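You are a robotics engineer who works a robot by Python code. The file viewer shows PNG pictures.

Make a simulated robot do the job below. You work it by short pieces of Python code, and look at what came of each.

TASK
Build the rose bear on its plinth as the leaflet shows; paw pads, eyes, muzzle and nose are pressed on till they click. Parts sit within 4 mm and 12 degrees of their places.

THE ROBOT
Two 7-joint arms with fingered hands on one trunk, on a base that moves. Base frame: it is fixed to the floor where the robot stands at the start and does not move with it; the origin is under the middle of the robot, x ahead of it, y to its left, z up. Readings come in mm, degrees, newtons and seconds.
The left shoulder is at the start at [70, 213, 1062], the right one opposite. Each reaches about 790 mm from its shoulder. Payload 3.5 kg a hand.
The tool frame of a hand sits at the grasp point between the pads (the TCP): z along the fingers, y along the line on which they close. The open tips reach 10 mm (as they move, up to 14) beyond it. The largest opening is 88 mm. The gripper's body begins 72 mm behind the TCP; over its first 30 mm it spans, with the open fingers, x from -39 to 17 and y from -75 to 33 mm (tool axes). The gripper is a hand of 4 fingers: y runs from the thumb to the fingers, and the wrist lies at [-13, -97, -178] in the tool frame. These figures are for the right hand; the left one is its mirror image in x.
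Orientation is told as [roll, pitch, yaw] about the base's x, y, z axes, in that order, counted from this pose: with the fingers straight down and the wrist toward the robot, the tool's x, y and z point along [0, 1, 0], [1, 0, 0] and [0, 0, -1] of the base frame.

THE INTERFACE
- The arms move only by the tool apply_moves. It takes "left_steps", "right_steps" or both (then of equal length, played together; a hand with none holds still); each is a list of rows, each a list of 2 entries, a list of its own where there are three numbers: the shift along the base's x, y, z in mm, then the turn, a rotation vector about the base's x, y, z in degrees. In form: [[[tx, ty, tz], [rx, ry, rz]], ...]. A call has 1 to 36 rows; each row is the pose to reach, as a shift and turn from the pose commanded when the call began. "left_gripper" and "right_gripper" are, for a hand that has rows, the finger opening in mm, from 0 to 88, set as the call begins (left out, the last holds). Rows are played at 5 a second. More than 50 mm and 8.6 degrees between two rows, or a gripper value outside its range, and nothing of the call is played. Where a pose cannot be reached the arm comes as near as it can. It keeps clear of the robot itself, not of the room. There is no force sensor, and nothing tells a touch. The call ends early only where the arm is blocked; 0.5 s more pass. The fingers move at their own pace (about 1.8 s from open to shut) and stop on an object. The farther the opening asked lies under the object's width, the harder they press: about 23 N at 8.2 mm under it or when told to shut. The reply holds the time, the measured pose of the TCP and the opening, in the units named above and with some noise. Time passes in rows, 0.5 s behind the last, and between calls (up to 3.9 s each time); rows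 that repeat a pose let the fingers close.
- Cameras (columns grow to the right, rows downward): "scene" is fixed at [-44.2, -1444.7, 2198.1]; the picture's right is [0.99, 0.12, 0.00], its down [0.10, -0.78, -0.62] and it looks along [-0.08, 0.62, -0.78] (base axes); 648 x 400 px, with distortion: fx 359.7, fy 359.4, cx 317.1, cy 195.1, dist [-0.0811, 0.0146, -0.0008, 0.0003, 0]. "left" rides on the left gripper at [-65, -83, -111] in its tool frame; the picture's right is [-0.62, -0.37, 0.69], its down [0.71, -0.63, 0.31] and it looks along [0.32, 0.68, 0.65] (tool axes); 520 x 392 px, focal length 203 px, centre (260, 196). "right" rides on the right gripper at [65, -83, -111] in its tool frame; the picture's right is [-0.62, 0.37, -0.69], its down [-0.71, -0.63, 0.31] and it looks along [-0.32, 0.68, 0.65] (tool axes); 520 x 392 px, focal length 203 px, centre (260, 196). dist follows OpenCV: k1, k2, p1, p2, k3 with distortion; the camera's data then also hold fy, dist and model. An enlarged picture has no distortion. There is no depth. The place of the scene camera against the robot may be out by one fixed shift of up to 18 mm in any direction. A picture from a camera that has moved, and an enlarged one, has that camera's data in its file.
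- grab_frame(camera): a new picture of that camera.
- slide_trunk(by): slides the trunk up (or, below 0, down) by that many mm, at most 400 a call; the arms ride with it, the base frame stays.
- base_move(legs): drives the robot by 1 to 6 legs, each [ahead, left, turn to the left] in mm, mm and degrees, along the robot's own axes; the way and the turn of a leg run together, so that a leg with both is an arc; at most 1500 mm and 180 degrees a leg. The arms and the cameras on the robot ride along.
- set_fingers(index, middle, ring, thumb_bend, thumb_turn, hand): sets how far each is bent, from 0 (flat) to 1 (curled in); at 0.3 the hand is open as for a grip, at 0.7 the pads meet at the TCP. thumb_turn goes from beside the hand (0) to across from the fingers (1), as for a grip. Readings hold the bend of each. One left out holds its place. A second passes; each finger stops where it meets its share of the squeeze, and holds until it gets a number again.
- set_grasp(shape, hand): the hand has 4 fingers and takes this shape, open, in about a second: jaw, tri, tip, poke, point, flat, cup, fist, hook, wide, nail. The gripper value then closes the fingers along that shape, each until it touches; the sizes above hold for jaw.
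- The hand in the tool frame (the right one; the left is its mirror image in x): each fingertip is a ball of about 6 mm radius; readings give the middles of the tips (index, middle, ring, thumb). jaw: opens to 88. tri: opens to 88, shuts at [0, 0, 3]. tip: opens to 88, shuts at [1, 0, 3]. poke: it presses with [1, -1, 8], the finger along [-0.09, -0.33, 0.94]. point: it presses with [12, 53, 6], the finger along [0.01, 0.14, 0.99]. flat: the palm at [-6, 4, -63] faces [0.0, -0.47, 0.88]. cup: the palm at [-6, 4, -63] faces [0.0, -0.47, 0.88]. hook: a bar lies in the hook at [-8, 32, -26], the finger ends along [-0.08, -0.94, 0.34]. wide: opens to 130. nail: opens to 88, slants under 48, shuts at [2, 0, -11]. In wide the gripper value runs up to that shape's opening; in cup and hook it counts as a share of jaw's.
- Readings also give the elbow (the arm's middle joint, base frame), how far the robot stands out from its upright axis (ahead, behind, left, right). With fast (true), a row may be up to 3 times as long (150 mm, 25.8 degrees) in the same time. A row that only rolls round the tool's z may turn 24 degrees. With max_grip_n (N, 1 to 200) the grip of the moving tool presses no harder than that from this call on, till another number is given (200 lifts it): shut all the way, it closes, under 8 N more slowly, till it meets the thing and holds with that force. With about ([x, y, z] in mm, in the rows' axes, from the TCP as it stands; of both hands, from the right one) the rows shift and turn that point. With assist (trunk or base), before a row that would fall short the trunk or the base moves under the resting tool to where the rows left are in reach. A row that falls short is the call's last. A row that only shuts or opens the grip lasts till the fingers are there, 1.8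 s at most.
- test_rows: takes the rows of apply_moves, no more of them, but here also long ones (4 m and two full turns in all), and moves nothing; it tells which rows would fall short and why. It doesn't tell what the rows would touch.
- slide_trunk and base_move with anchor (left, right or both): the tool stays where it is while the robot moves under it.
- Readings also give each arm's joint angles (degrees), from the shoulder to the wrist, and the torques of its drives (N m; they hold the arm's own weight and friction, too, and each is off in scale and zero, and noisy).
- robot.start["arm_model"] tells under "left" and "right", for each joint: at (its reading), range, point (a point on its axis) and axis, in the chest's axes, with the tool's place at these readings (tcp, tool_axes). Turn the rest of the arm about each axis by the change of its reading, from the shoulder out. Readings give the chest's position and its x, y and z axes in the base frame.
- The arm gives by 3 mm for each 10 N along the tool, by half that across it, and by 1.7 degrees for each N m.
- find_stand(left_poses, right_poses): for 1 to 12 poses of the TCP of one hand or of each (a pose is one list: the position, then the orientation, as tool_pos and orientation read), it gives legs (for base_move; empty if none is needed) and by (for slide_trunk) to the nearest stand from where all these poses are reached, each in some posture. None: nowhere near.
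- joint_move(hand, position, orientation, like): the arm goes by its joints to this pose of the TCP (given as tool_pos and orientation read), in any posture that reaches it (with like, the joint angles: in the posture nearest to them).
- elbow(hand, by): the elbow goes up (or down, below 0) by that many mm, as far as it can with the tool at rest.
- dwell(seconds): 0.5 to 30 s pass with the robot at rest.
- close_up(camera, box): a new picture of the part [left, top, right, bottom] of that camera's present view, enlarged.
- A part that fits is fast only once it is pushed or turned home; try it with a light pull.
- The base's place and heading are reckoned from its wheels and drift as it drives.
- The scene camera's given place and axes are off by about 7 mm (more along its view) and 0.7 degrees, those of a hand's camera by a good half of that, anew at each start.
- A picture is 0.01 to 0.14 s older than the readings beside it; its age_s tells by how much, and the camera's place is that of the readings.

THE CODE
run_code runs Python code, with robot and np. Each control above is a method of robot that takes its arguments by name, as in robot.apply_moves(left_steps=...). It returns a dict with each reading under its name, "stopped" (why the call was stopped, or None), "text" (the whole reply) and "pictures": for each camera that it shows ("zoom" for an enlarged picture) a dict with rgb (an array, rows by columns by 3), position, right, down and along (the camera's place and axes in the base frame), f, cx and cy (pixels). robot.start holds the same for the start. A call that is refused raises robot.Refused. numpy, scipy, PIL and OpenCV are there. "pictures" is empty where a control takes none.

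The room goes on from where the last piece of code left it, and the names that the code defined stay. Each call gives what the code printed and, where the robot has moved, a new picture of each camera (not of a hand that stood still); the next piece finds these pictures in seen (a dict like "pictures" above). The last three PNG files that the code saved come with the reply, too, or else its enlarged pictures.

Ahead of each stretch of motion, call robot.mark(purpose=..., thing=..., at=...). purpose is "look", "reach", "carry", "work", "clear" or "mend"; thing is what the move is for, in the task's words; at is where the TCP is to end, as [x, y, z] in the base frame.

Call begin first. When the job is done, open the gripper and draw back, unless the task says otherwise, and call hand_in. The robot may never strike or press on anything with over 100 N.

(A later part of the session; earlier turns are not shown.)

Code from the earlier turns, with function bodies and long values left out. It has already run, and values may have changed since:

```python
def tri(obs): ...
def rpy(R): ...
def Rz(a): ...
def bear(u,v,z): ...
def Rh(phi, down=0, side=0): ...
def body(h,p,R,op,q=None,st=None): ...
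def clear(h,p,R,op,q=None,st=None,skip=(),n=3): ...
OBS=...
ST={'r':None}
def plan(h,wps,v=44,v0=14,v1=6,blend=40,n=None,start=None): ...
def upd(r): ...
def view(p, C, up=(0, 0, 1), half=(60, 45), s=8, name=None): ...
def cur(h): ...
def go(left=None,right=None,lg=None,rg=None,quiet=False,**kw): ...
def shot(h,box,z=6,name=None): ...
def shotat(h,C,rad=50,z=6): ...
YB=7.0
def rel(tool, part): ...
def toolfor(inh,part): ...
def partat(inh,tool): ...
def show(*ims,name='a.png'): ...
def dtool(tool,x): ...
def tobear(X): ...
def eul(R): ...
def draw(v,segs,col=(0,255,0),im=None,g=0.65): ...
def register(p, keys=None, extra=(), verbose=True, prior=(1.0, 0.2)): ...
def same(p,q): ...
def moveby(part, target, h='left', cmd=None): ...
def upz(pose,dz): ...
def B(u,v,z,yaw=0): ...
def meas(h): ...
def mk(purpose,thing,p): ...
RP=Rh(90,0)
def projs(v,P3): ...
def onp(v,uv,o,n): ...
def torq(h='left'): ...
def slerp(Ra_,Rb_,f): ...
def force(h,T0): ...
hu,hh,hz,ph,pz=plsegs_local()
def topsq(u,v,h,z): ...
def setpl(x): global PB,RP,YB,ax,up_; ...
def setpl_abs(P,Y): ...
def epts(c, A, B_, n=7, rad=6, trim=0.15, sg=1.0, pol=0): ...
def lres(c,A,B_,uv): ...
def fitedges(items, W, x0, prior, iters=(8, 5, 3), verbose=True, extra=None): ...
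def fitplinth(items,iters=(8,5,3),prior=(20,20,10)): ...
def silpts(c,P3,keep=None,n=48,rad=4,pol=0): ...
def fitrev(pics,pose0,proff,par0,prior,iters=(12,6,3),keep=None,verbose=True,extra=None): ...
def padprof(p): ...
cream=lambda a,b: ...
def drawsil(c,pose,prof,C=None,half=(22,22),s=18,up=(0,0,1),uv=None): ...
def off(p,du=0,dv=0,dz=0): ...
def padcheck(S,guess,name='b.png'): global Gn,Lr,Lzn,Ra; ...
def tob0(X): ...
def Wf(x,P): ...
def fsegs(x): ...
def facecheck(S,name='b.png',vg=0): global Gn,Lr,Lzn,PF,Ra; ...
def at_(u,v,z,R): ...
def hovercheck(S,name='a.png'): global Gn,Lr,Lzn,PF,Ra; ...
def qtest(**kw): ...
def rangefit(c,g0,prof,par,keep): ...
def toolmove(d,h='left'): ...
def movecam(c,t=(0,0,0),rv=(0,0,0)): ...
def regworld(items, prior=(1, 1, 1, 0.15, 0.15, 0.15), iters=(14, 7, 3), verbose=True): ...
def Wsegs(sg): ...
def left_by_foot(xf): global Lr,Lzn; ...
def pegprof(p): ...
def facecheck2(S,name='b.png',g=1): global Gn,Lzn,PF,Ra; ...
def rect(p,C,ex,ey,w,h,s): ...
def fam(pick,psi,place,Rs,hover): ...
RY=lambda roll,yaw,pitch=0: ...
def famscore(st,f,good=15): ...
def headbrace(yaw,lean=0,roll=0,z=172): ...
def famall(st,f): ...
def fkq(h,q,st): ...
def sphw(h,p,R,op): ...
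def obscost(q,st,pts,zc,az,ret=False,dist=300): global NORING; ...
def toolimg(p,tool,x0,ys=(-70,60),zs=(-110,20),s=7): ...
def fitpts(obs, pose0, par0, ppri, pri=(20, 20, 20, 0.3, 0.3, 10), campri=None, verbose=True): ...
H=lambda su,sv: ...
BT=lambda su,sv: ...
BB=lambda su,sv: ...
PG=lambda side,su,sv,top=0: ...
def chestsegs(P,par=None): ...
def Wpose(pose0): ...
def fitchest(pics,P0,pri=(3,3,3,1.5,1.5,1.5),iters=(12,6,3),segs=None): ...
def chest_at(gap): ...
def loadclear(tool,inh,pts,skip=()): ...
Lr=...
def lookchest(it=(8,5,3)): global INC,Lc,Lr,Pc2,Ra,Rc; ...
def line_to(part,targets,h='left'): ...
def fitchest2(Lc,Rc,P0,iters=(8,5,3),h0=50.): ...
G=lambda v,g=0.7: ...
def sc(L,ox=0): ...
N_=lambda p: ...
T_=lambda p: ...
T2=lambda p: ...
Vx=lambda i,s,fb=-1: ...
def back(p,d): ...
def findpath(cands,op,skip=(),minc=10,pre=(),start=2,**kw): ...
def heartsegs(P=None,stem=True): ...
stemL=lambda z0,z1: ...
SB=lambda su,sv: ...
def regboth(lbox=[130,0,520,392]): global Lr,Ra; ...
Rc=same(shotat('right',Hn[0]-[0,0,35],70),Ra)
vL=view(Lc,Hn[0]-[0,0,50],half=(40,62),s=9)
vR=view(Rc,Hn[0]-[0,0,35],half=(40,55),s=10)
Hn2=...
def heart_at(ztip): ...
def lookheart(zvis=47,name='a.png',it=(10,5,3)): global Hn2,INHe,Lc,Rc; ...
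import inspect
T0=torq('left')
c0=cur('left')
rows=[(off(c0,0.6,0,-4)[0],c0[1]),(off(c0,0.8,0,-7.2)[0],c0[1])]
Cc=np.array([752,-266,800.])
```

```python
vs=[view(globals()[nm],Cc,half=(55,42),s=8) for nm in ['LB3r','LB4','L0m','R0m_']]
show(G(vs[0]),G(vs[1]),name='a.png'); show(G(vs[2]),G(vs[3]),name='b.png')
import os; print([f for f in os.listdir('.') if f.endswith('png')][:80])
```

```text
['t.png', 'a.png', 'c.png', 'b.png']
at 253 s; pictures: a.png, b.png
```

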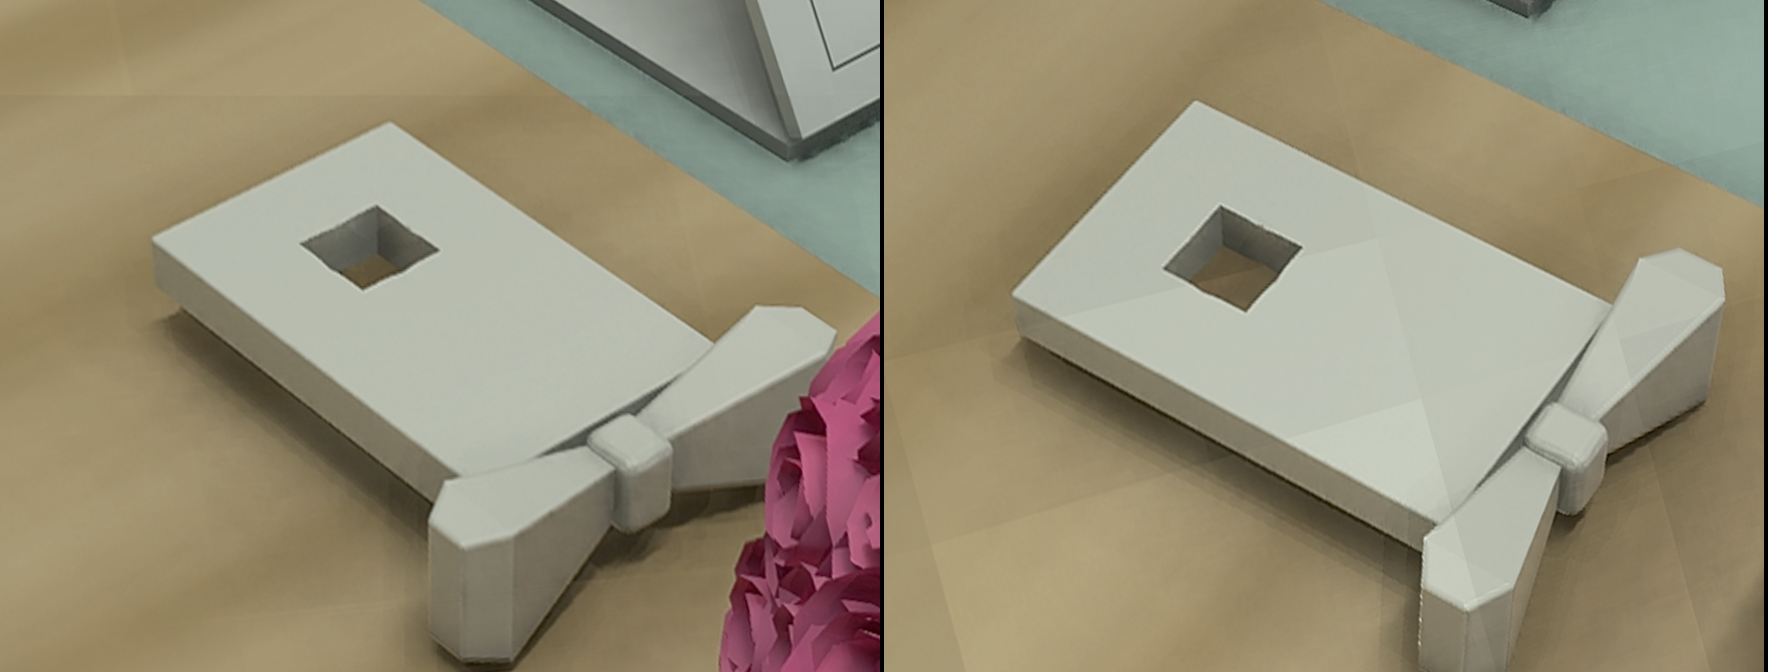

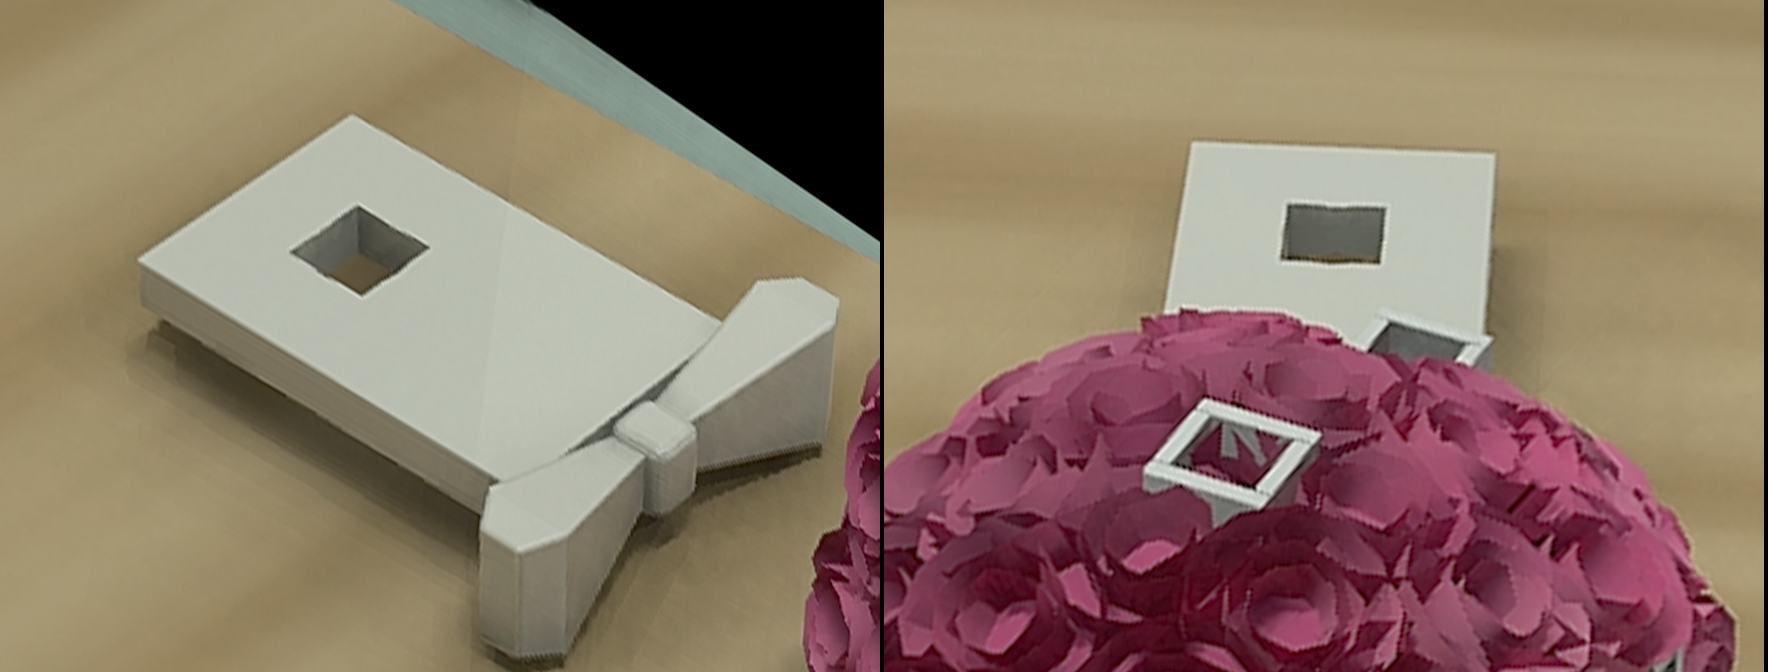

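```python
# par: back length, half width, hole half, thickness
fC=[lambda p:(p[0],p[1],0),lambda p:(p[0],-p[1],0),lambda p:(p[2],p[2],0),lambda p:(p[2],-p[2],0),lambda p:(-p[2],-p[2],0),lambda p:(-p[2],p[2],0),lambda p:(p[0],p[1],-p[3])]
uvs=[[(152,238),(391,121),(300,243),(378,204),(440,250),(364,290),(156,286)],
     [(129,294),(313,100),(279,268),(336,204),(419,247),(363,312),(134,333)],
     [(138,261),(352,114),(290,253),(358,204),(430,247),(362,296),(141,305)],
     [(307,141),(611,152),(402,203),(504,206),(498,265),(396,262)]]
obs=[(v,s,list(zip(fC,u))) for v,s,u in zip(vs,(0.5,0.5,3,3),uvs)]
r=fitpts(obs,(np.array([765.8,-264.5,806]),Rz(7)),[20,20,6.5,6],[5,5,2,3],pri=(20,20,20,10,10,10))
print(r)
```

```text
pose [ 765.7  -264.55  805.98] [0.23 0.04 7.21] sd [0.08 0.06 0.09 0.18 0.21 0.13]
par [19.4  19.81  6.32  7.74] sd [0.07 0.05 0.02 0.09] cam [ 0. -0.  0.  0.  0. -0. -0.  0. -0. -0.  0. -0.]
res max 2.5 rms 0.78
((array([ 765.7 , -264.55,  805.98]), array([[ 0.99, -0.13,  0.  ],
       [ 0.13,  0.99, -0.  ],
       [-0.  ,  0.  ,  1.  ]])), array([19.4 , 19.81,  6.32,  7.74]))
at 253 s; pictures: none, as the robot has not moved
```

```python
COL0,cp=r
def tocol(P): return np.round(COL0[1].T@(np.array(P)-COL0[0]),1)
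print('front right corner',tocol(onp(vs[1],(1612-884,303),COL0[0],COL0[1][:,2])))
for a,b in [((466,547),(1467-884,611)),((430,518),(1424-884,578)),((444,481),(1425-884,540)),((511,536),(1507-884,590)),((836,331),(1725-884,297)),((757,306),(1642-884,257)),((800,308),(1680-884,248)),((831,360),(1722-884,268))][:7]:
    print(tri([(vs[0],a),(vs[1],b)]) if False else tocol(np.array(tri([(vs[0],a),(vs[1],b)])[0] if isinstance(tri([(vs[0],a),(vs[1],b)]),tuple) else tri([(vs[0],a),(vs[1],b)]))))
print(np.round(Rh(90,75),2), np.round(RP,2))
print(meas('left'))
print({k:v for k,v in upd.__globals__['LAST'].items() if 'tip' in k or 'fing' in k} if 'LAST' in globals() else '')
```

```text
front right corner [-43.2 -19.6  -0. ]
[-52.5  29.9   2.5]
[-46.1  29.3   2.5]
[-44.2  25.8   4.6]
[-55.   25.5   3.2]
[-56.7 -23.6   7.5]
[-44.1 -24.6   4.3]
[-47.1 -29.1   3.5]
[[ 0.96  0.09  0.26]
 [ 0.09 -1.    0.02]
 [ 0.26  0.   -0.97]] [[-0.    0.09  1.  ]
 [ 0.   -1.    0.09]
 [ 1.    0.    0.  ]]
(array([ 578.09, -690.6 ,  878.1 ]), array([[ 0.9 ,  0.02,  0.43],
       [ 0.01, -1.  ,  0.01],
       [ 0.43, -0.01, -0.9 ]]))
at 253 s; pictures: none, as the robot has not moved
```

```python
print(ST.keys()); 
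for k,v in ST.items():
    if k not in('text','pictures'): print(k,v)
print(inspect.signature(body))
```

```text
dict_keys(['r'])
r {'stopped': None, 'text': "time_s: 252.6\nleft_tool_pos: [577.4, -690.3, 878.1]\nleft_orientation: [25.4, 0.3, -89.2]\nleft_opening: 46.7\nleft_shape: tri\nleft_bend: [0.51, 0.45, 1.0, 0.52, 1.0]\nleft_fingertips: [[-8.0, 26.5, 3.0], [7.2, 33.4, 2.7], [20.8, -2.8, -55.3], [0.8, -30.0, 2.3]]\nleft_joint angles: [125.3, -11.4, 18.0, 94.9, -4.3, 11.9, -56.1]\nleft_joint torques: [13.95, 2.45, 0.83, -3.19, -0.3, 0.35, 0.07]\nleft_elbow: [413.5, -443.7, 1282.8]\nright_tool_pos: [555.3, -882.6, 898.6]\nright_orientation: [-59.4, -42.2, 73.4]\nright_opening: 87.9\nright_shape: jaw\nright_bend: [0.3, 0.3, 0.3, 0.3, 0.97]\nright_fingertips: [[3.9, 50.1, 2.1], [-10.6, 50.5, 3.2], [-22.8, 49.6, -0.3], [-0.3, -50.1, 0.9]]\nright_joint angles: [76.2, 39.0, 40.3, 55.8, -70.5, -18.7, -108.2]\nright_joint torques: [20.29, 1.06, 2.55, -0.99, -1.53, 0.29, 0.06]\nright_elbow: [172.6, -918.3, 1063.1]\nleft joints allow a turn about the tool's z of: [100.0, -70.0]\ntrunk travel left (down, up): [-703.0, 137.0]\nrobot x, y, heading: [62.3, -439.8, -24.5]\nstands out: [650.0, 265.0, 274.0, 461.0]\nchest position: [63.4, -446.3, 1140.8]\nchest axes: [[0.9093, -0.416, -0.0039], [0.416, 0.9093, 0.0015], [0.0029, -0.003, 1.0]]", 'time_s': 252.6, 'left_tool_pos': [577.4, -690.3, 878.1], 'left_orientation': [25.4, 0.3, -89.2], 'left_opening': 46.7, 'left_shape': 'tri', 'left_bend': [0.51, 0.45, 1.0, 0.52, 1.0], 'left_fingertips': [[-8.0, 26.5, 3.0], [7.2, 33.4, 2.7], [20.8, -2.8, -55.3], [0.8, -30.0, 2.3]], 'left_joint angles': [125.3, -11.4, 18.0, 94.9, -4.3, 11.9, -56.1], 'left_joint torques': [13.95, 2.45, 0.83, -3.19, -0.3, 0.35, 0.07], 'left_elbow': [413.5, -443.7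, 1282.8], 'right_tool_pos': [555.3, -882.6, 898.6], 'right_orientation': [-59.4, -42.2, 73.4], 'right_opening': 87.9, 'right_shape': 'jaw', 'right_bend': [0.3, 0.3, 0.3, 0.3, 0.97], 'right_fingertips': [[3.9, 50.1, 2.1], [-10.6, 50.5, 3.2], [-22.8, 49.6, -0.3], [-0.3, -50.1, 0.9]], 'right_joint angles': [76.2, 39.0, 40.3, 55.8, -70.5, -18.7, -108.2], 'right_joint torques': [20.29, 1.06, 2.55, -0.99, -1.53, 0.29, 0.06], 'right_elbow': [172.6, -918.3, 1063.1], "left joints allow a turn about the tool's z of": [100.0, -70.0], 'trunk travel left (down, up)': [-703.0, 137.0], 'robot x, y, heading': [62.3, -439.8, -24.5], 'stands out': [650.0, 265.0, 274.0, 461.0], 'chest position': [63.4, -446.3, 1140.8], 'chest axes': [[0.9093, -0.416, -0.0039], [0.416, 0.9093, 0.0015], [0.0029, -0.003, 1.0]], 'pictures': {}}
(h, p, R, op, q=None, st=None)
at 253 s; pictures: none, as the robot has not moved
```

```python
OBS['heart']=('box',bear(hu,0,68),(9.5,28.5,24),YB)
OBS['collar']=('box',COL0[0]+COL0[1]@np.array([-12,0,-4]),(31.5,19.8,3.9),7.2)
OBS['bow']=('box',COL0[0]+COL0[1]@np.array([-50,0,-6.5]),(6,30,11),7.2)
Rloc=B(0,0,0)[1].T@Rh(90,76)
def colgrip(C): return (C[0]+C[1]@np.array([-26.7,0,-1.2]),C[1]@Rloc)
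gC=colgrip(COL0); print(gC[0],rpy(gC[1]))
print('pick',clear('left',*gC,62,skip=('collar',),n=4))
Cf=B(0,0,119.1); print('place',clear('left',*colgrip(Cf),40,n=4),clear('left',*colgrip(Cf),56,n=4))
c0=cur('left'); preC=back(gC,32)
cands=[[back(c0,55),(np.array([640,-500,zz]),slerp(c0[1],gC[1],0.5)),back(gC,95),preC] for zz in (945,960,990)]
p_=findpath(cands,62,skip=('heart',),minc=8,pre=[c0,c0],start=4)
print([np.round(p[0]).tolist() for p in p_]); print([clear('left',*p,62,n=1)[0] for p in p_])
```

```text
[ 739.21 -267.89  804.79] [ 13.96   0.23 -82.79]
pick [(7.3, 'bow', 1), (8.7, 'board', 0), (14.2, 'table', 0), (33.7, 'leaflet', 6)]
place [(5.1, 'chest', 6), (6.1, 'post', 12), (30.2, 'heart', 0), (34.7, 'bar', 6)] [(6.1, 'post', 12), (9.4, 'chest', 6), (30.6, 'heart', 0), (34.7, 'bar', 6)]
0 19 (16.6, 'bow', 0) [(23.5, 'legR', 0), (23.5, 'legR', 0), (28.4, 'pad2', 1), (29.9, 'pad2', 0)] (True, 'test: every row is in reach')
[[577.0, -692.0, 879.0], [577.0, -692.0, 879.0], [573.0, -692.0, 886.0], [566.0, -692.0, 902.0], [559.0, -684.0, 926.0], [573.0, -649.0, 933.0], [590.0, -611.0, 936.0], [607.0, -572.0, 939.0], [625.0, -533.0, 942.0], [641.0, -495.0, 941.0], [655.0, -455.0, 936.0], [668.0, -416.0, 927.0], [681.0, -376.0, 919.0], [695.0, -337.0, 911.0], [708.0, -297.0, 902.0], [720.0, -273.0, 881.0], [726.0, -270.0, 857.0], [730.0, -269.0, 843.0], [732.0, -269.0, 836.0]]
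[(1.2, 'heart', 18), (1.2, 'heart', 18), (1.4, 'heart', 18), (8.8, 'heart', 18), (32.2, 'heart', 0), (33.0, 'heart', 0), (38.2, 'heart', 0), (49.1, 'pegL', 6), (56.8, 'pegL', 0), (82.5, 'pegL', 0), (114.9, 'pegL', 0), (85.9, 'head', 18), (61.0, 'head', 18), (47.1, 'head', 18), (48.2, 'head', 18), (49.6, 'head', 0), (36.9, 'bow', 0), (23.4, 'bow', 0), (16.6, 'bow', 0)]
at 253 s; pictures: scene
```

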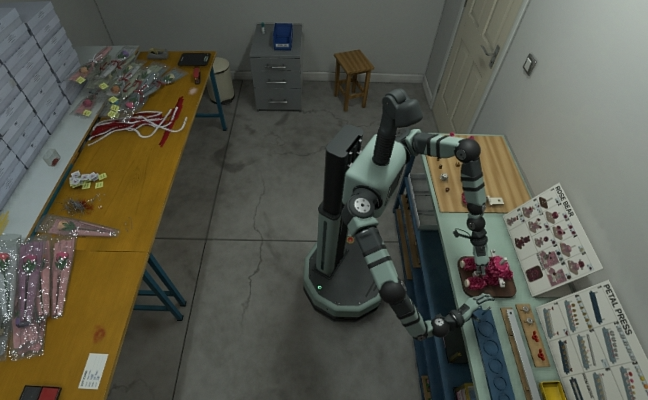

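```python
mk('clear','heart',p_[4][0]); go(left=p_[1:5],lg=62) if False else None
mk('reach','collar',gC[0]); go(left=p_[1:],lg=62)
Ra=register(shot('right',[100,40,290,392],z=4))
Lb=shot('left',[0,0,520,392],z=4)
vH=view(same(shotat('right',bear(hu,0,70),60),Ra),bear(hu,0,65),half=(40,45),s=9)
vC=view(shotat('left',COL0[0]-[15,0,0],65),COL0[0]-[15,0,0],half=(55,45),s=9)
def colsegs(C,full=False):
    a,w,h,t=cp; f=-43.2
    L=[((a,w,0),(a,-w,0)),((a,w,0),(f,w,0)),((a,-w,0),(f,-w,0)),((a,w,-t),(f,w,-t)),((a,w,0),(a,w,-t))]+[((h,h,0),(h,-h,0)),((h,-h,0),(-h,-h,0)),((-h,-h,0),(-h,h,0)),((-h,h,0),(h,h,0))]
    if full: L+=[((a,-w,-t),(f,-w,-t)),((a,-w,0),(a,-w,-t)),((a,w,-t),(a,-w,-t))]+[((h,h,-t),(h,-h,-t)),((h,-h,-t),(-h,-h,-t)),((-h,-h,-t),(-h,h,-t)),((-h,h,-t),(h,h,-t))]
    return [(C[0]+C[1]@np.array(A,float),C[0]+C[1]@np.array(B_,float)) for A,B_ in L]
show(draw(vH,heartsegs(heart_at(0))),draw(vC,colsegs(COL0)))
```

```text
t 258.0 left [ 734.75 -268.88  833.9 ] [14.1, 0.1, -83.3] err [ 3.18  0.1  -1.95] [-0.11 -0.15 -0.25] open 61.3 q [117, 44, -9, 71, -34, -29, -89] chest 1139.7
reg right 342 d [-1.23  1.17 -0.01  0.08  0.01  0.05] rms 0.06 true-cmd [-0.87  0.43 -0.36] [-0.08  0.21  0.  ]
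at 258 s; pictures: scene, left, a.png
```

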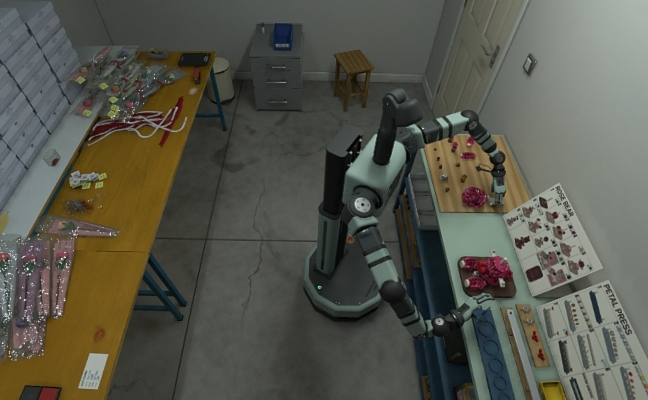

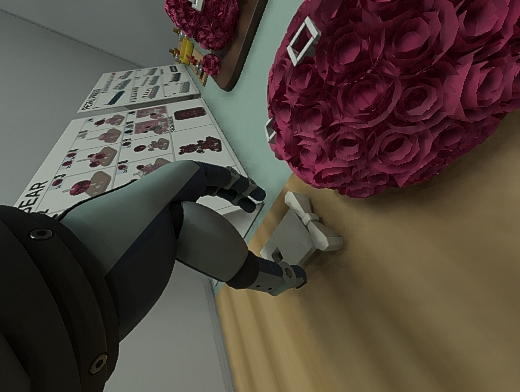

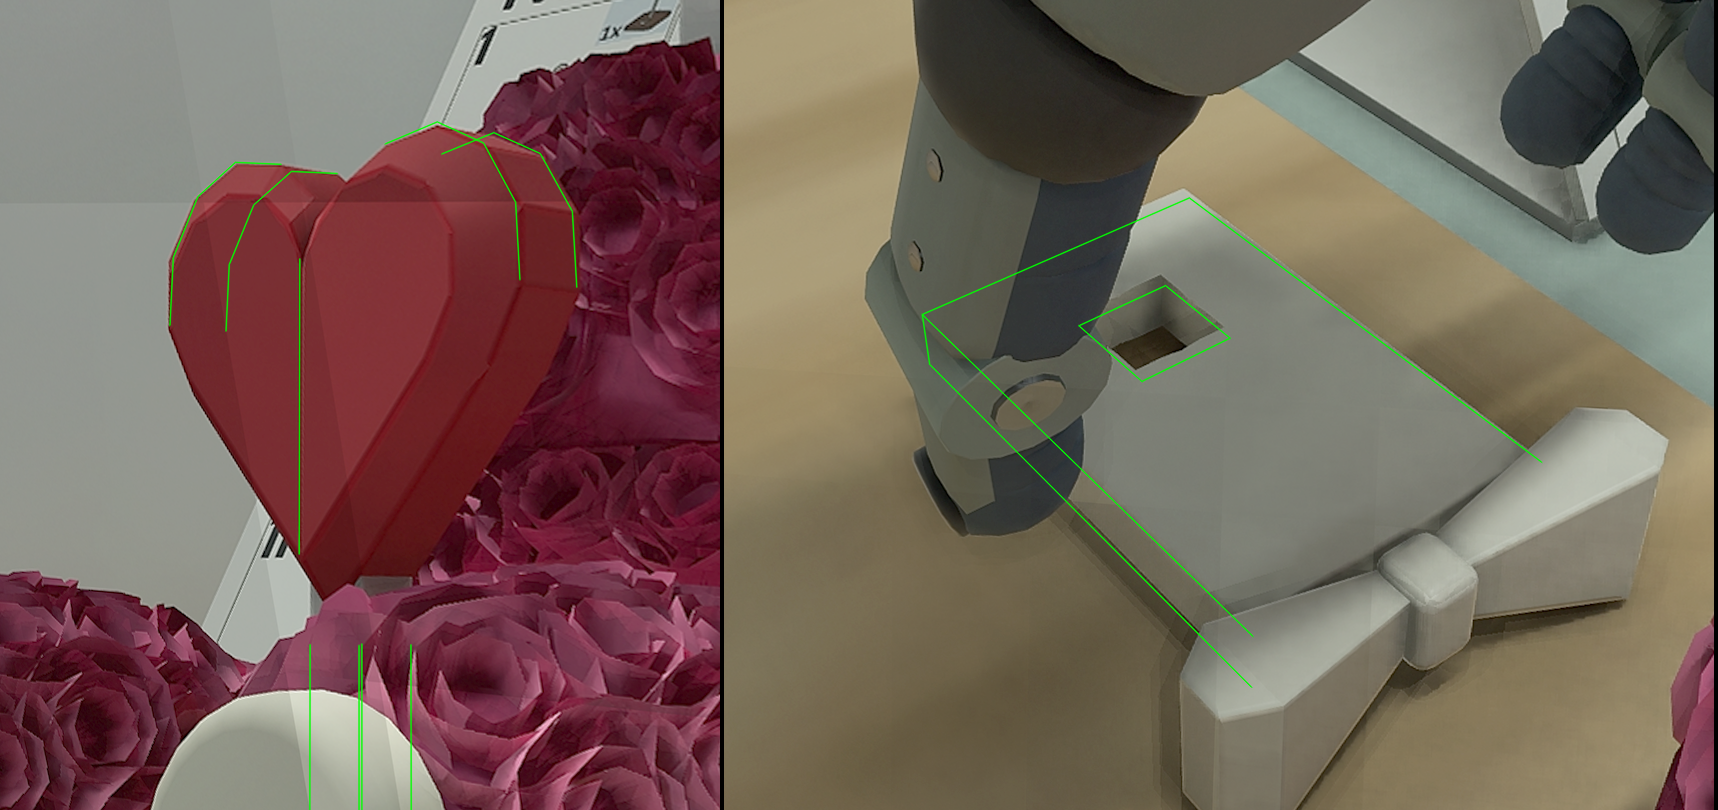

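```python
Lc=shotat('left',COL0[0]-[15,0,0],70); vC=view(Lc,COL0[0]-[15,0,0],half=(55,45),s=9)
o=724
fB=[lambda p:(p[4],p[5],p[6]),lambda p:(p[7],p[8],p[9]),lambda p:(p[7],-p[8],p[9]),lambda p:(p[10],-p[11],p[12]),lambda p:(p[13],-p[14],p[15]),lambda p:(p[10],p[11],p[12]),lambda p:(p[13],p[14],p[15])]
# front-outer top corner (left), front-inner top corner (left,right), back-inner top (right), back-outer top (right), same left
ub=[[(466,547),(511,536),(831,360),(757,306),(800,308),(444,481),(430,518)],
    [(583,611),(623,590),(838,303),(758,257),(796,248),(541,540),(540,578)],
    [(520,553),(566,540),(836,321),(757,281),(800,277),(492,484),(482,517)]]
obs=[(v,s,list(zip(fC,u))+list(zip(fB,b))) for v,s,u,b in zip(vs,(0.5,0.5,1.5),uvs,ub)]
obs.append((vC,0.7,[(fC[1],(1184-o,188)),(fC[3],(1161-o,274)),(fC[4],(1226-o,328)),(fC[5],(1137-o,371)),(fB[0],(1220-o,721)),(fB[1],(1284-o,706)),(fB[2],(1663-o,464)),(fB[3],(1576-o,407)),(fB[4],(1628-o,409)),(fB[5],(1206-o,623)),(fB[6],(1182-o,675))]))
r=fitpts(obs,COL0,list(cp)+[-52.5,29.9,3,-55,25.5,3.5,-44,25,4.4,-46.5,29.2,3],[1]*4+[3]*12,pri=(3,3,3,1,1,1),campri=[0.01,0.01,1,5])
print(Lc['tool'][0],cur('left')[0])
```

```text
pose [ 765.61 -264.47  806.04] [0.21 0.26 6.97] sd [0.08 0.06 0.09 0.13 0.17 0.08]
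par [ 19.49  19.76   6.33   7.8  -52.67  29.95   2.55 -55.32  25.19   3.19 -43.79  24.99   3.8  -46.67  29.72   2.9 ] sd [0.06 0.04 0.02 0.09 0.14 0.16 0.27 0.1  0.09 0.2  0.09 0.06 0.15 0.08 0.07 0.16] cam [-0.  -0.   0.   0.   0.  -0.   0.1  0.  -0.4 -1.2  0.1 -0.8]
res max 11.4 rms 2.62
[ 733.54 -268.64  834.95] [ 731.57 -268.98  835.85]
at 258 s; pictures: 2976_zoom.png, 2977_zoom.png, 2978_zoom.png
```

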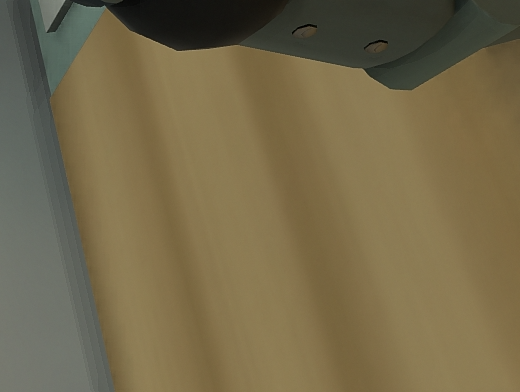

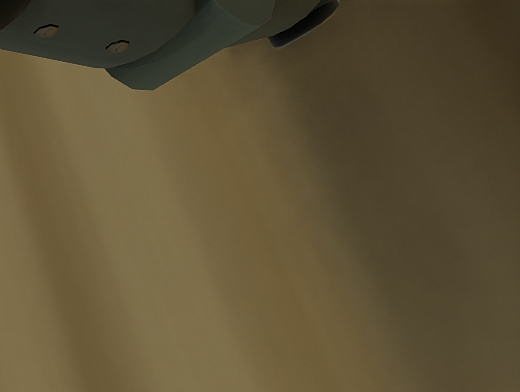

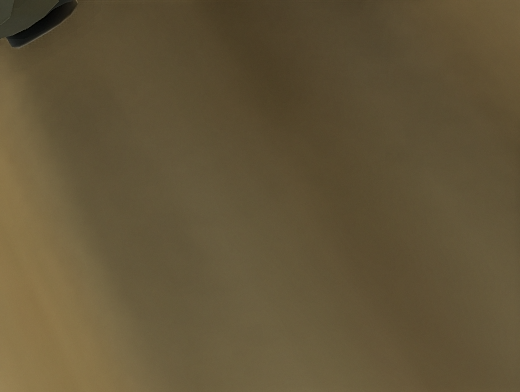

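```python
COL0=(r[0][0],Rz(7.1)); bp=r[1][4:]
Cpic=(COL0[0]+np.array([1.2,-0.1,0.8]),COL0[1]); gt=colgrip(Cpic)
tgt=moveby(Lc['tool'],gt); print(tgt[0],rpy(tgt[1]))
rows=plan('left',[tgt],v=16,v0=10,v1=5)
mk('reach','collar',tgt[0]); go(left=rows)
Lc=shotat('left',COL0[0]-[20,0,0],55); vC=view(Lc,COL0[0]-[20,0,0],half=(55,45),s=9)
print(rel(Lc['tool'],Cpic)[0], rel(gt,Cpic)[0])
show(draw(vC,colsegs(Cpic)))
```

```text
[ 738.34 -268.22  806.53] [ 13.89   0.07 -82.73]
t 259.2 left [ 739.05 -268.26  807.  ] [14.1, 0.3, -83.1] err [ 0.71 -0.04  0.47] [ 0.26 -0.18 -0.11] open 61.3 q [109, 45, -5, 66, -35, -29, -88] chest 1139.7
[27.37 -0.17  6.83] [26.2   0.    5.29]
at 259 s; pictures: scene, left, a.png
```

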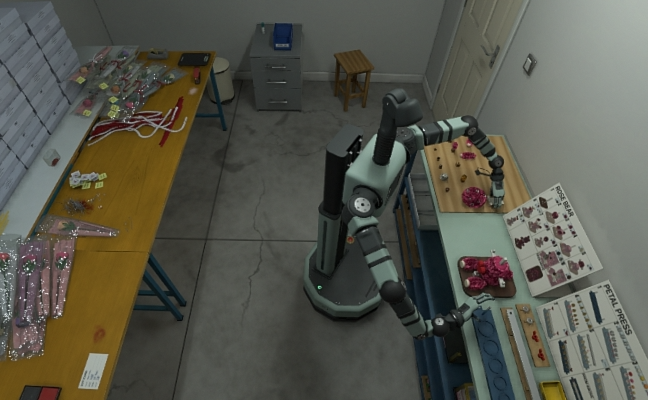

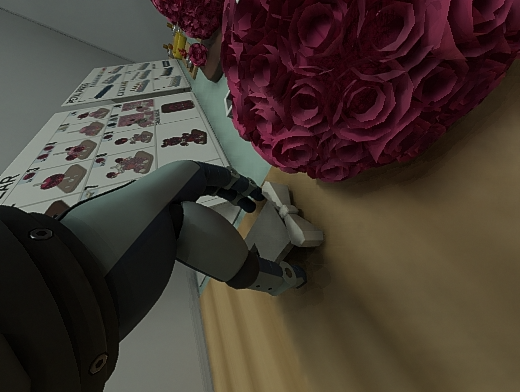

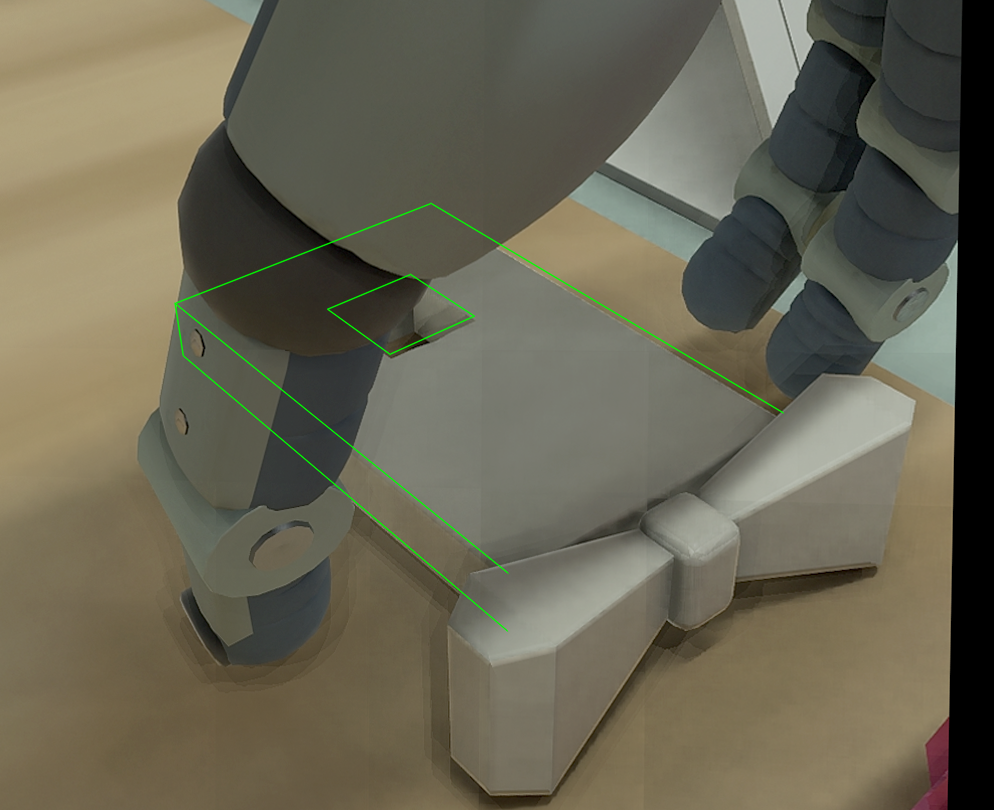

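```python
c0=cur('left'); t=off(c0,0.6,0,-1.8)
mk('reach','collar',t[0]); go(left=[t,t,t,t],lg=0,max_grip_n=12); print(ST['r']['left_fingertips'])
def lookcolL(g,name='a.png'):
    global Lc,vC
    Lc=shotat('left',g[0]-g[1][:,0]*22,55); vC=view(Lc,g[0]-g[1][:,0]*20,half=(55,45),s=9)
    im=draw(vC,colsegs(g)+bowsegs(g)); show(im,name=name)
def bowL():
    p=bp; A=[(p[6],p[7],p[8]),(p[9],p[10],p[11]),(p[0],p[1],p[2]),(p[3],p[4],p[5])]
    L=[(A[i],A[i+1]) for i in range(3)]+[(A[2],(p[0],p[1],-15)),(A[3],(p[3],p[4],-15))]
    return L+[((a[0],-a[1],a[2]),(b[0],-b[1],b[2])) for a,b in L]
def bowsegs(C): return [(C[0]+C[1]@np.array(A,float),C[0]+C[1]@np.array(B_,float)) for A,B_ in bowL()]
lookcolL(Cpic)
```

```text
t 260.5 left [ 739.85 -269.06  804.4 ] [14.1, 0.3, -83.1] err [ 0.91 -0.9  -0.33] [ 0.26 -0.18 -0.11] open 37.2 q [108, 45, -4, 65, -35, -29, -88] chest 1139.7
[[-7.4, 23.7, 2.8], [7.7, 23.3, 3.7], [21.7, -6.3, -46.9], [0.1, -26.1, 4.0]]
at 260 s; pictures: scene, left, a.png
```

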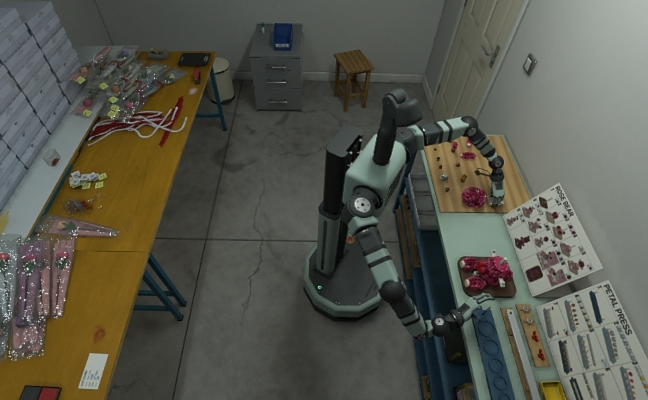

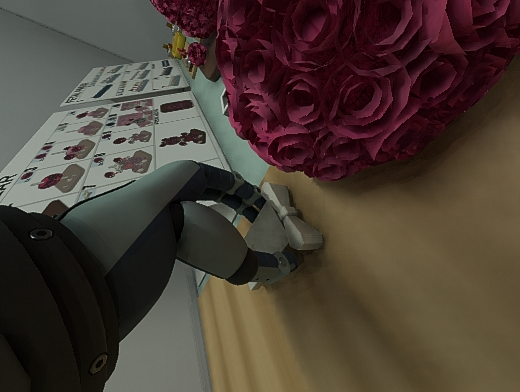

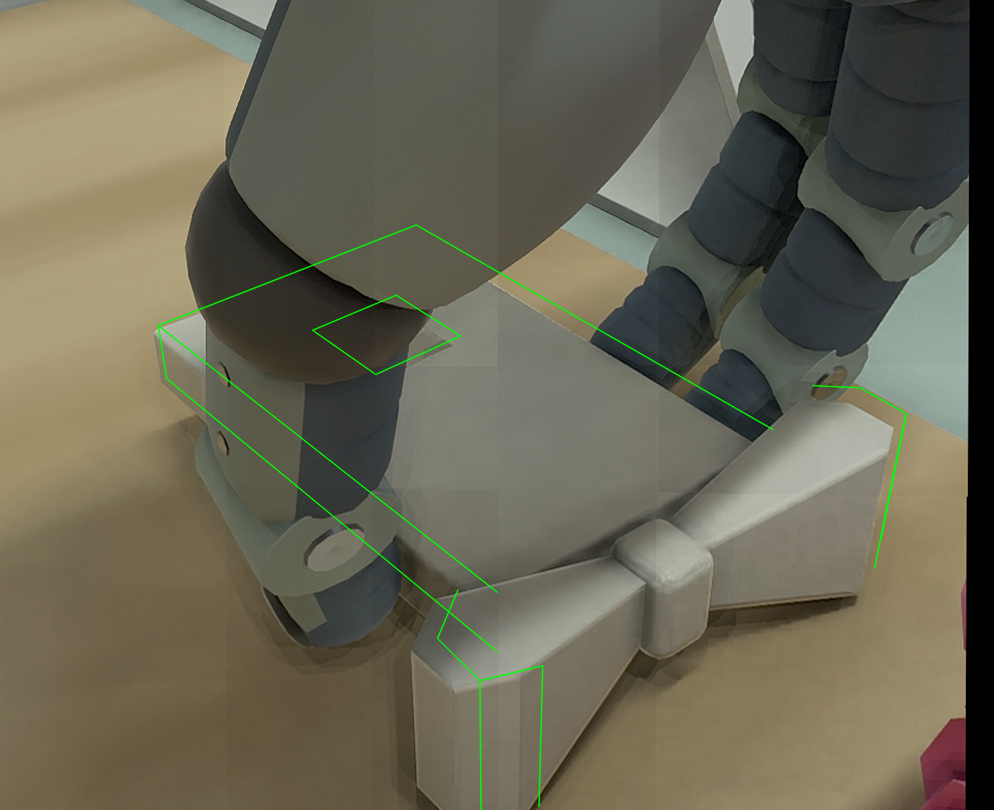

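```python
par=list(cp)+list(bp)
obs=[(vC,1,[(fC[0],(154,331)),(fC[6],(162,381)),(fB[0],(453,692)),(fB[1],(515,677)),(fB[3],(793,400)),(fB[4],(846,402)),(fB[2],(888,453)),(fB[5],(437,598)),(fB[6],(412,650))])]
Cg,_=fitpts(obs,Cpic,par,[0.01]*16,pri=(1.5,3,1,1,1,3))
INC=rel(Lc['tool'],Cg); print(INC[0])
OBS.pop('collar'); OBS.pop('bow'); OBS['crest']=('box',COL0[0]+COL0[1]@np.array([-12,0,-13]),(20,15,5),7.2)
def col_at(zb): return B(0,0,zb+cp[3])
c0=cur('left'); tE=toolfor(INC,col_at(154.2+10))
cands=[[upz(c0,45),(np.array([700,-400,zz]),slerp(c0[1],tE[1],0.4)),upz(tE,25),tE] for zz in (945,965)]
p_=findpath(cands,38,skip=('crest',),minc=8,start=3)
sph=[(15,15,-4,6),(15,-15,-4,6),(-50,25,-8,10),(-50,-25,-8,10),(-50,0,-4,8),(-20,15,-4,6),(-20,-15,-4,6)]
print([loadclear(p,INC,sph) for p in p_])
```

```text
pose [ 767.84 -264.09  805.37] [-0.07 -0.21  5.84] sd [0.2  0.13 0.16 0.12 0.14 0.08]
par [ 19.4   19.81   6.32   7.74 -52.67  29.95   2.55 -55.32  25.2    3.19 -43.79  24.98   3.8  -46.67  29.72   2.9 ] sd [0.01 0.01 0.01 0.01 0.01 0.01 0.01 0.01 0.01 0.01 0.01 0.01 0.01 0.01 0.01 0.01] cam [-0. -0.  0.]
res max 5.7 rms 1.81
[27.95 -0.63  5.72]
0 16 (22.0, 'post', 6) [(16.6, 'board', 0), (34.5, 'board', 0), (50.0, 'head', 18)] (True, 'test: every row is in reach')
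[(5.6, 'crest'), (22.0, 'crest'), (25.0, 'head'), (26.1, 'head'), (45.0, 'head'), (73.9, 'head'), (105.2, 'head'), (124.7, 'leaflet'), (93.2, 'pegL'), (72.0, 'pegL'), (63.5, 'post'), (35.1, 'post'), (29.5, 'post'), (29.9, 'post'), (19.0, 'post'), (12.7, 'post')]
at 260 s; pictures: scene
```

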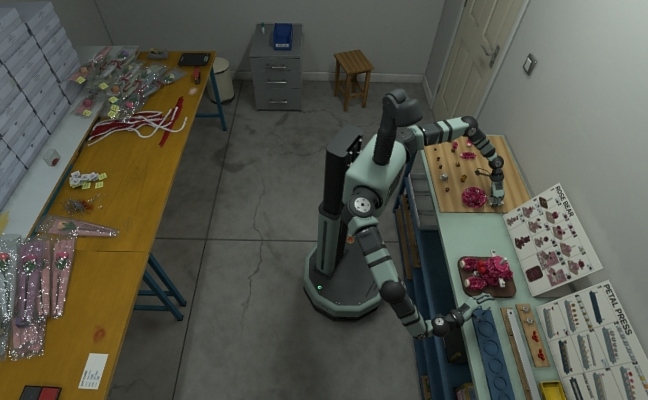

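```python
mk('carry','collar',p_[-1][0]); go(left=p_)
def lookcol(fit=True,name='a.png',it=(14,7,3),zmin=None):
    global Cn2,INC,Lc,Rc,vL,vR
    regboth(); g=partat(INC,Lr['tool'])
    Lc=same(shotat('left',g[0]-g[1][:,0]*18-[0,0,8],62),Lr); Rc=same(shotat('right',g[0]-g[1][:,0]*15-[0,0,8],55),Ra)
    a,w,h,t=cp; p=bp; Cn2=g
    if fit:
        Ls=[((a,w,-0.5),(a,w,-t+0.5)),((a,w,-t),(a-9,w,-t)),((a,w,0),(a,w-5,0)),((-3,-w,0),(-38,-w,0)),((p[9],p[10],0),(p[9],p[10],-13)),((p[3],-p[4],0),(p[3],-p[4],-13))][:4]
        Rs=[((a,-w,-0.5),(a,-w,-t+0.5)),((a,-w,0),(-5,-w,0)),((a,-w,-t),(-5,-w,-t)),((a,-w,-t),(a,-5,-t)),((h,h,-t),(h,-h,-t)),((h,-h,-t),(-h,-h,-t)),((-h,-h,-t),(-h,h,-t)),((-h,h,-t),(h,h,-t))]
        x=fitedges([(Lc,Ls),(Rc,Rs)],Wpose(g),np.zeros(6),(1.5,1.5,1.5,2,2,2),it)
        Cn2=dtool(g,x); n_=rel(Lr['tool'],Cn2); print('slip',np.round(n_[0]-INC[0],2)); INC=n_
    print('collar bottom',tobear(Cn2[0]-Cn2[1][:,2]*t),eul(Cn2[1]))
    vL=view(Lc,g[0]-g[1][:,0]*18-[0,0,8],half=(52,45),s=9); vR=view(Rc,g[0]-g[1][:,0]*15-[0,0,8],half=(52,45),s=9)
    sg=colsegs(Cn2,True)+bowsegs(Cn2)+Wsegs(topsq(0,0,5.89,152.5))
    show(draw(vL,sg),draw(vR,sg),name=name)
lookcol(False)
```

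```text
t 264.8 left [ 626.47 -686.98  968.  ] [13.7, 0.3, -83.6] err [0.61 0.74 0.74] [-0.08  0.18  0.01] open 34.5 q [130, -4, 18, 81, -7, -15, -48] chest 1139.9
reg right 350 d [-0.52  0.99 -0.03  0.02 -0.01  0.06] rms 0.06 true-cmd [-1.35 -0.88 -0.75] [-0.    0.18  0.01]
reg left 188 d [-0.05  2.13 -0.69  0.07  0.02  0.12] rms 0.06 true-cmd [ 0.59  2.93 -0.21] [-0.    0.21  0.07]
collar bottom [  0.84   2.91 163.88] [0.02 0.21 0.07]
at 265 s; pictures: scene, left, a.png
```

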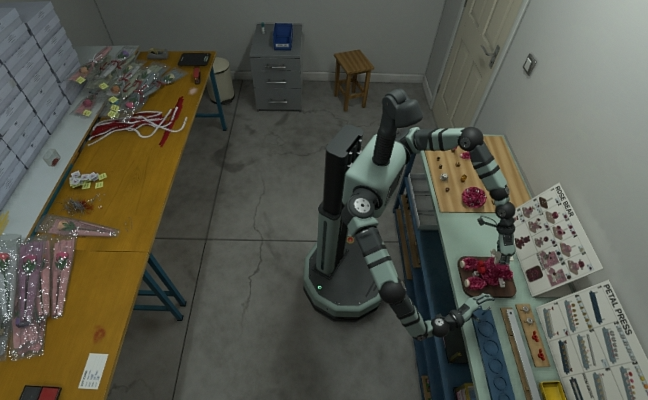

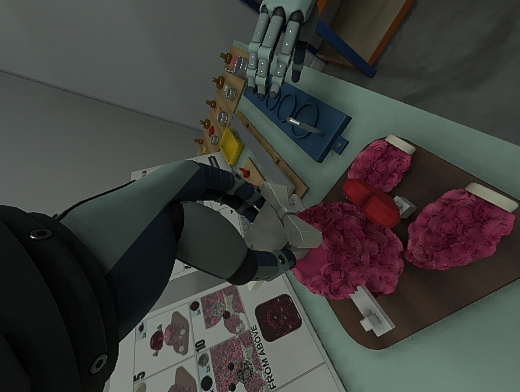

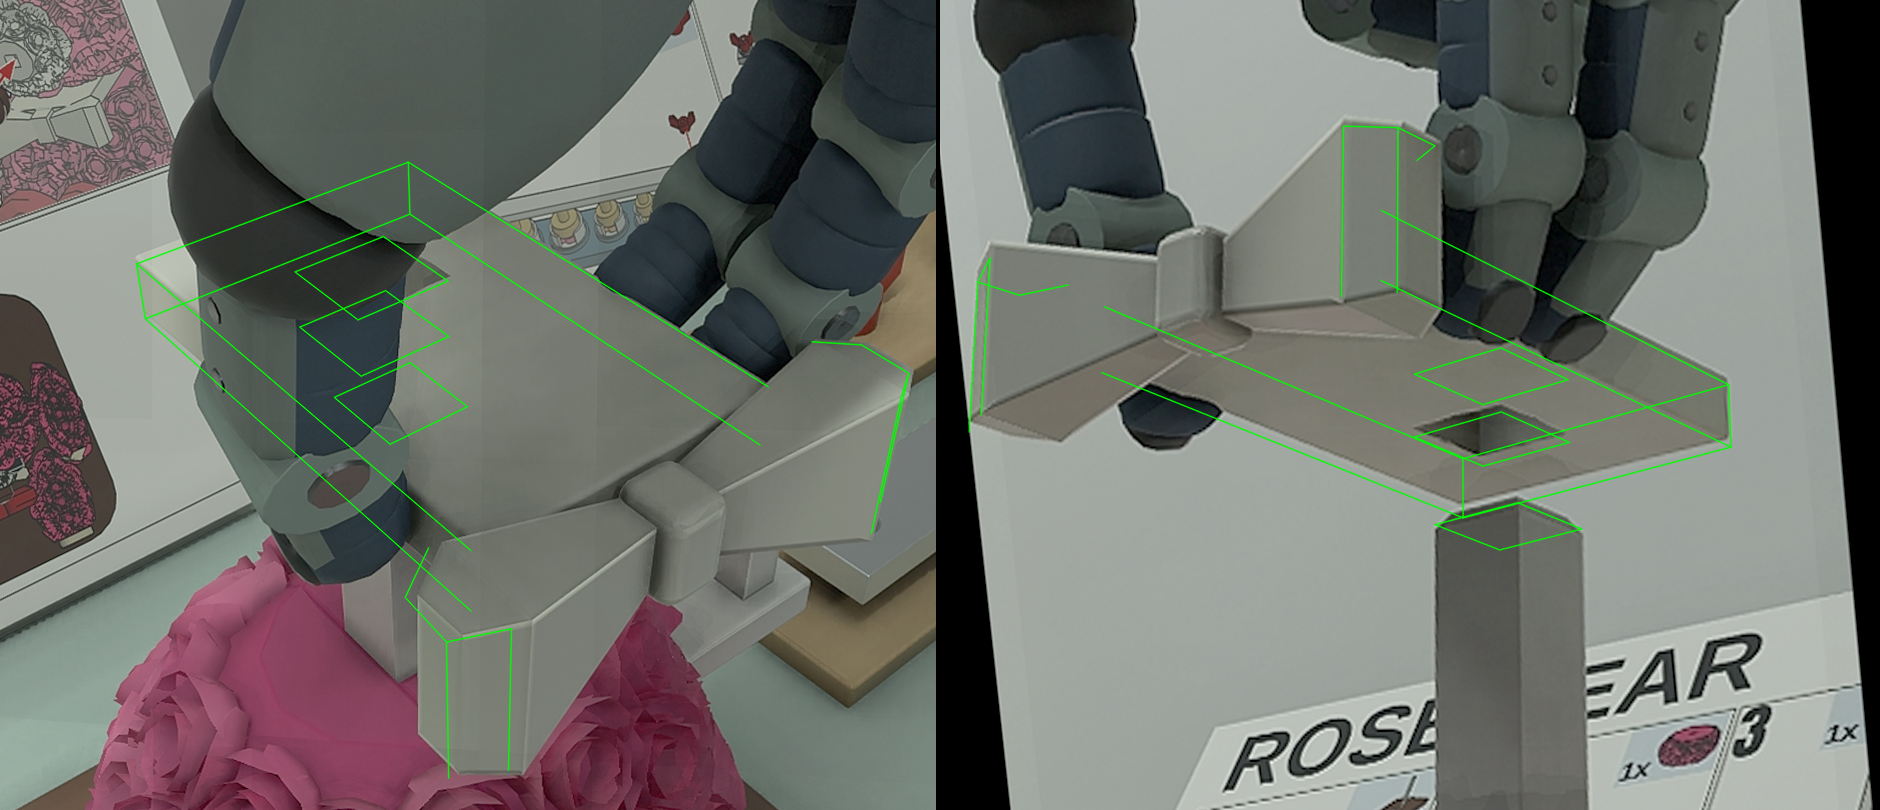

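```python
o=940; a,w,h,t=cp
obs=[(vL,1.5,[(fC[0],(136,256)),(fC[6],(146,311)),(fB[0],(464,637)),(fB[1],(534,621)),(fB[3],(812,341)),(fB[4],(866,342)),(fB[2],(905,396)),(fB[5],(444,543)),(fB[6],(420,596))]),
     (vR,1.0,[(lambda p:(a,-w,0),(1727-o,380)),(lambda p:(a,-w,-t),(1729-o,442)),(lambda p:(a,w,-t),(1463-o,504)),(lambda p:(h,h,-t),(1482-o,456)),(lambda p:(-h,h,-t),(1414-o,429)),(lambda p:(-h,-h,-t),(1499-o,406)),(lambda p:(h,-h,-t),(1567-o,436)),(fB[2],(1344-o,122))])]
Cg,_=fitpts(obs,Cn2,par,[0.01]*16,pri=(3,3,3,5,5,5))
INC=rel(Lr['tool'],Cg); lookcol(it=(6,3)); print(ST['r']['left_fingertips'])
for tp in ST['r']['left_fingertips']: print(np.round(INC[1].T@(np.array(tp)-INC[0]),1))
```

```text
pose [ 654.25 -681.17  968.84] [ 0.95 -0.38  6.13] sd [0.07 0.07 0.05 0.13 0.1  0.1 ]
par [ 19.4   19.81   6.32   7.74 -52.67  29.95   2.55 -55.32  25.19   3.19 -43.79  24.99   3.8  -46.67  29.72   2.9 ] sd [0.01 0.01 0.01 0.01 0.01 0.01 0.01 0.01 0.01 0.01 0.01 0.01 0.01 0.01 0.01 0.01] cam [-0. -0.  0.  0.  0. -0.]
res max 5.8 rms 1.98
reg right 352 d [-0.52  0.99 -0.03  0.02 -0.01  0.06] rms 0.06 true-cmd [-1.35 -0.88 -0.74] [-0.    0.18  0.01]
reg left 188 d [-0.05  2.14 -0.68  0.07  0.02  0.12] rms 0.06 true-cmd [ 0.59  2.94 -0.21] [-0.    0.21  0.07]
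fit [ 0.08  0.39  0.23 -0.14 -0.22 -0.29] sd [0.17 0.16 0.09 0.4  0.7  0.85] res [ 0.1  0.1  0.3  0.3 -0.5  0.2 -0.5  0.2 -0.   0.5  0.  -0.3]
slip [ 0.18 -0.38 -0.19]
collar bottom [  0.58   3.1  164.86] [ 0.79 -0.58  0.52]
[[-7.6, 22.3, 2.2], [6.8, 21.7, 3.5], [21.5, -4.3, -54.8], [-0.6, -25.6, 1.9]]
[-34.7 -23.6  -5.4]
[-20.4 -22.8  -3.4]
[-19.7   3.7  56.5]
[-28.7  24.4  -3.9]
at 265 s; pictures: a.png
```

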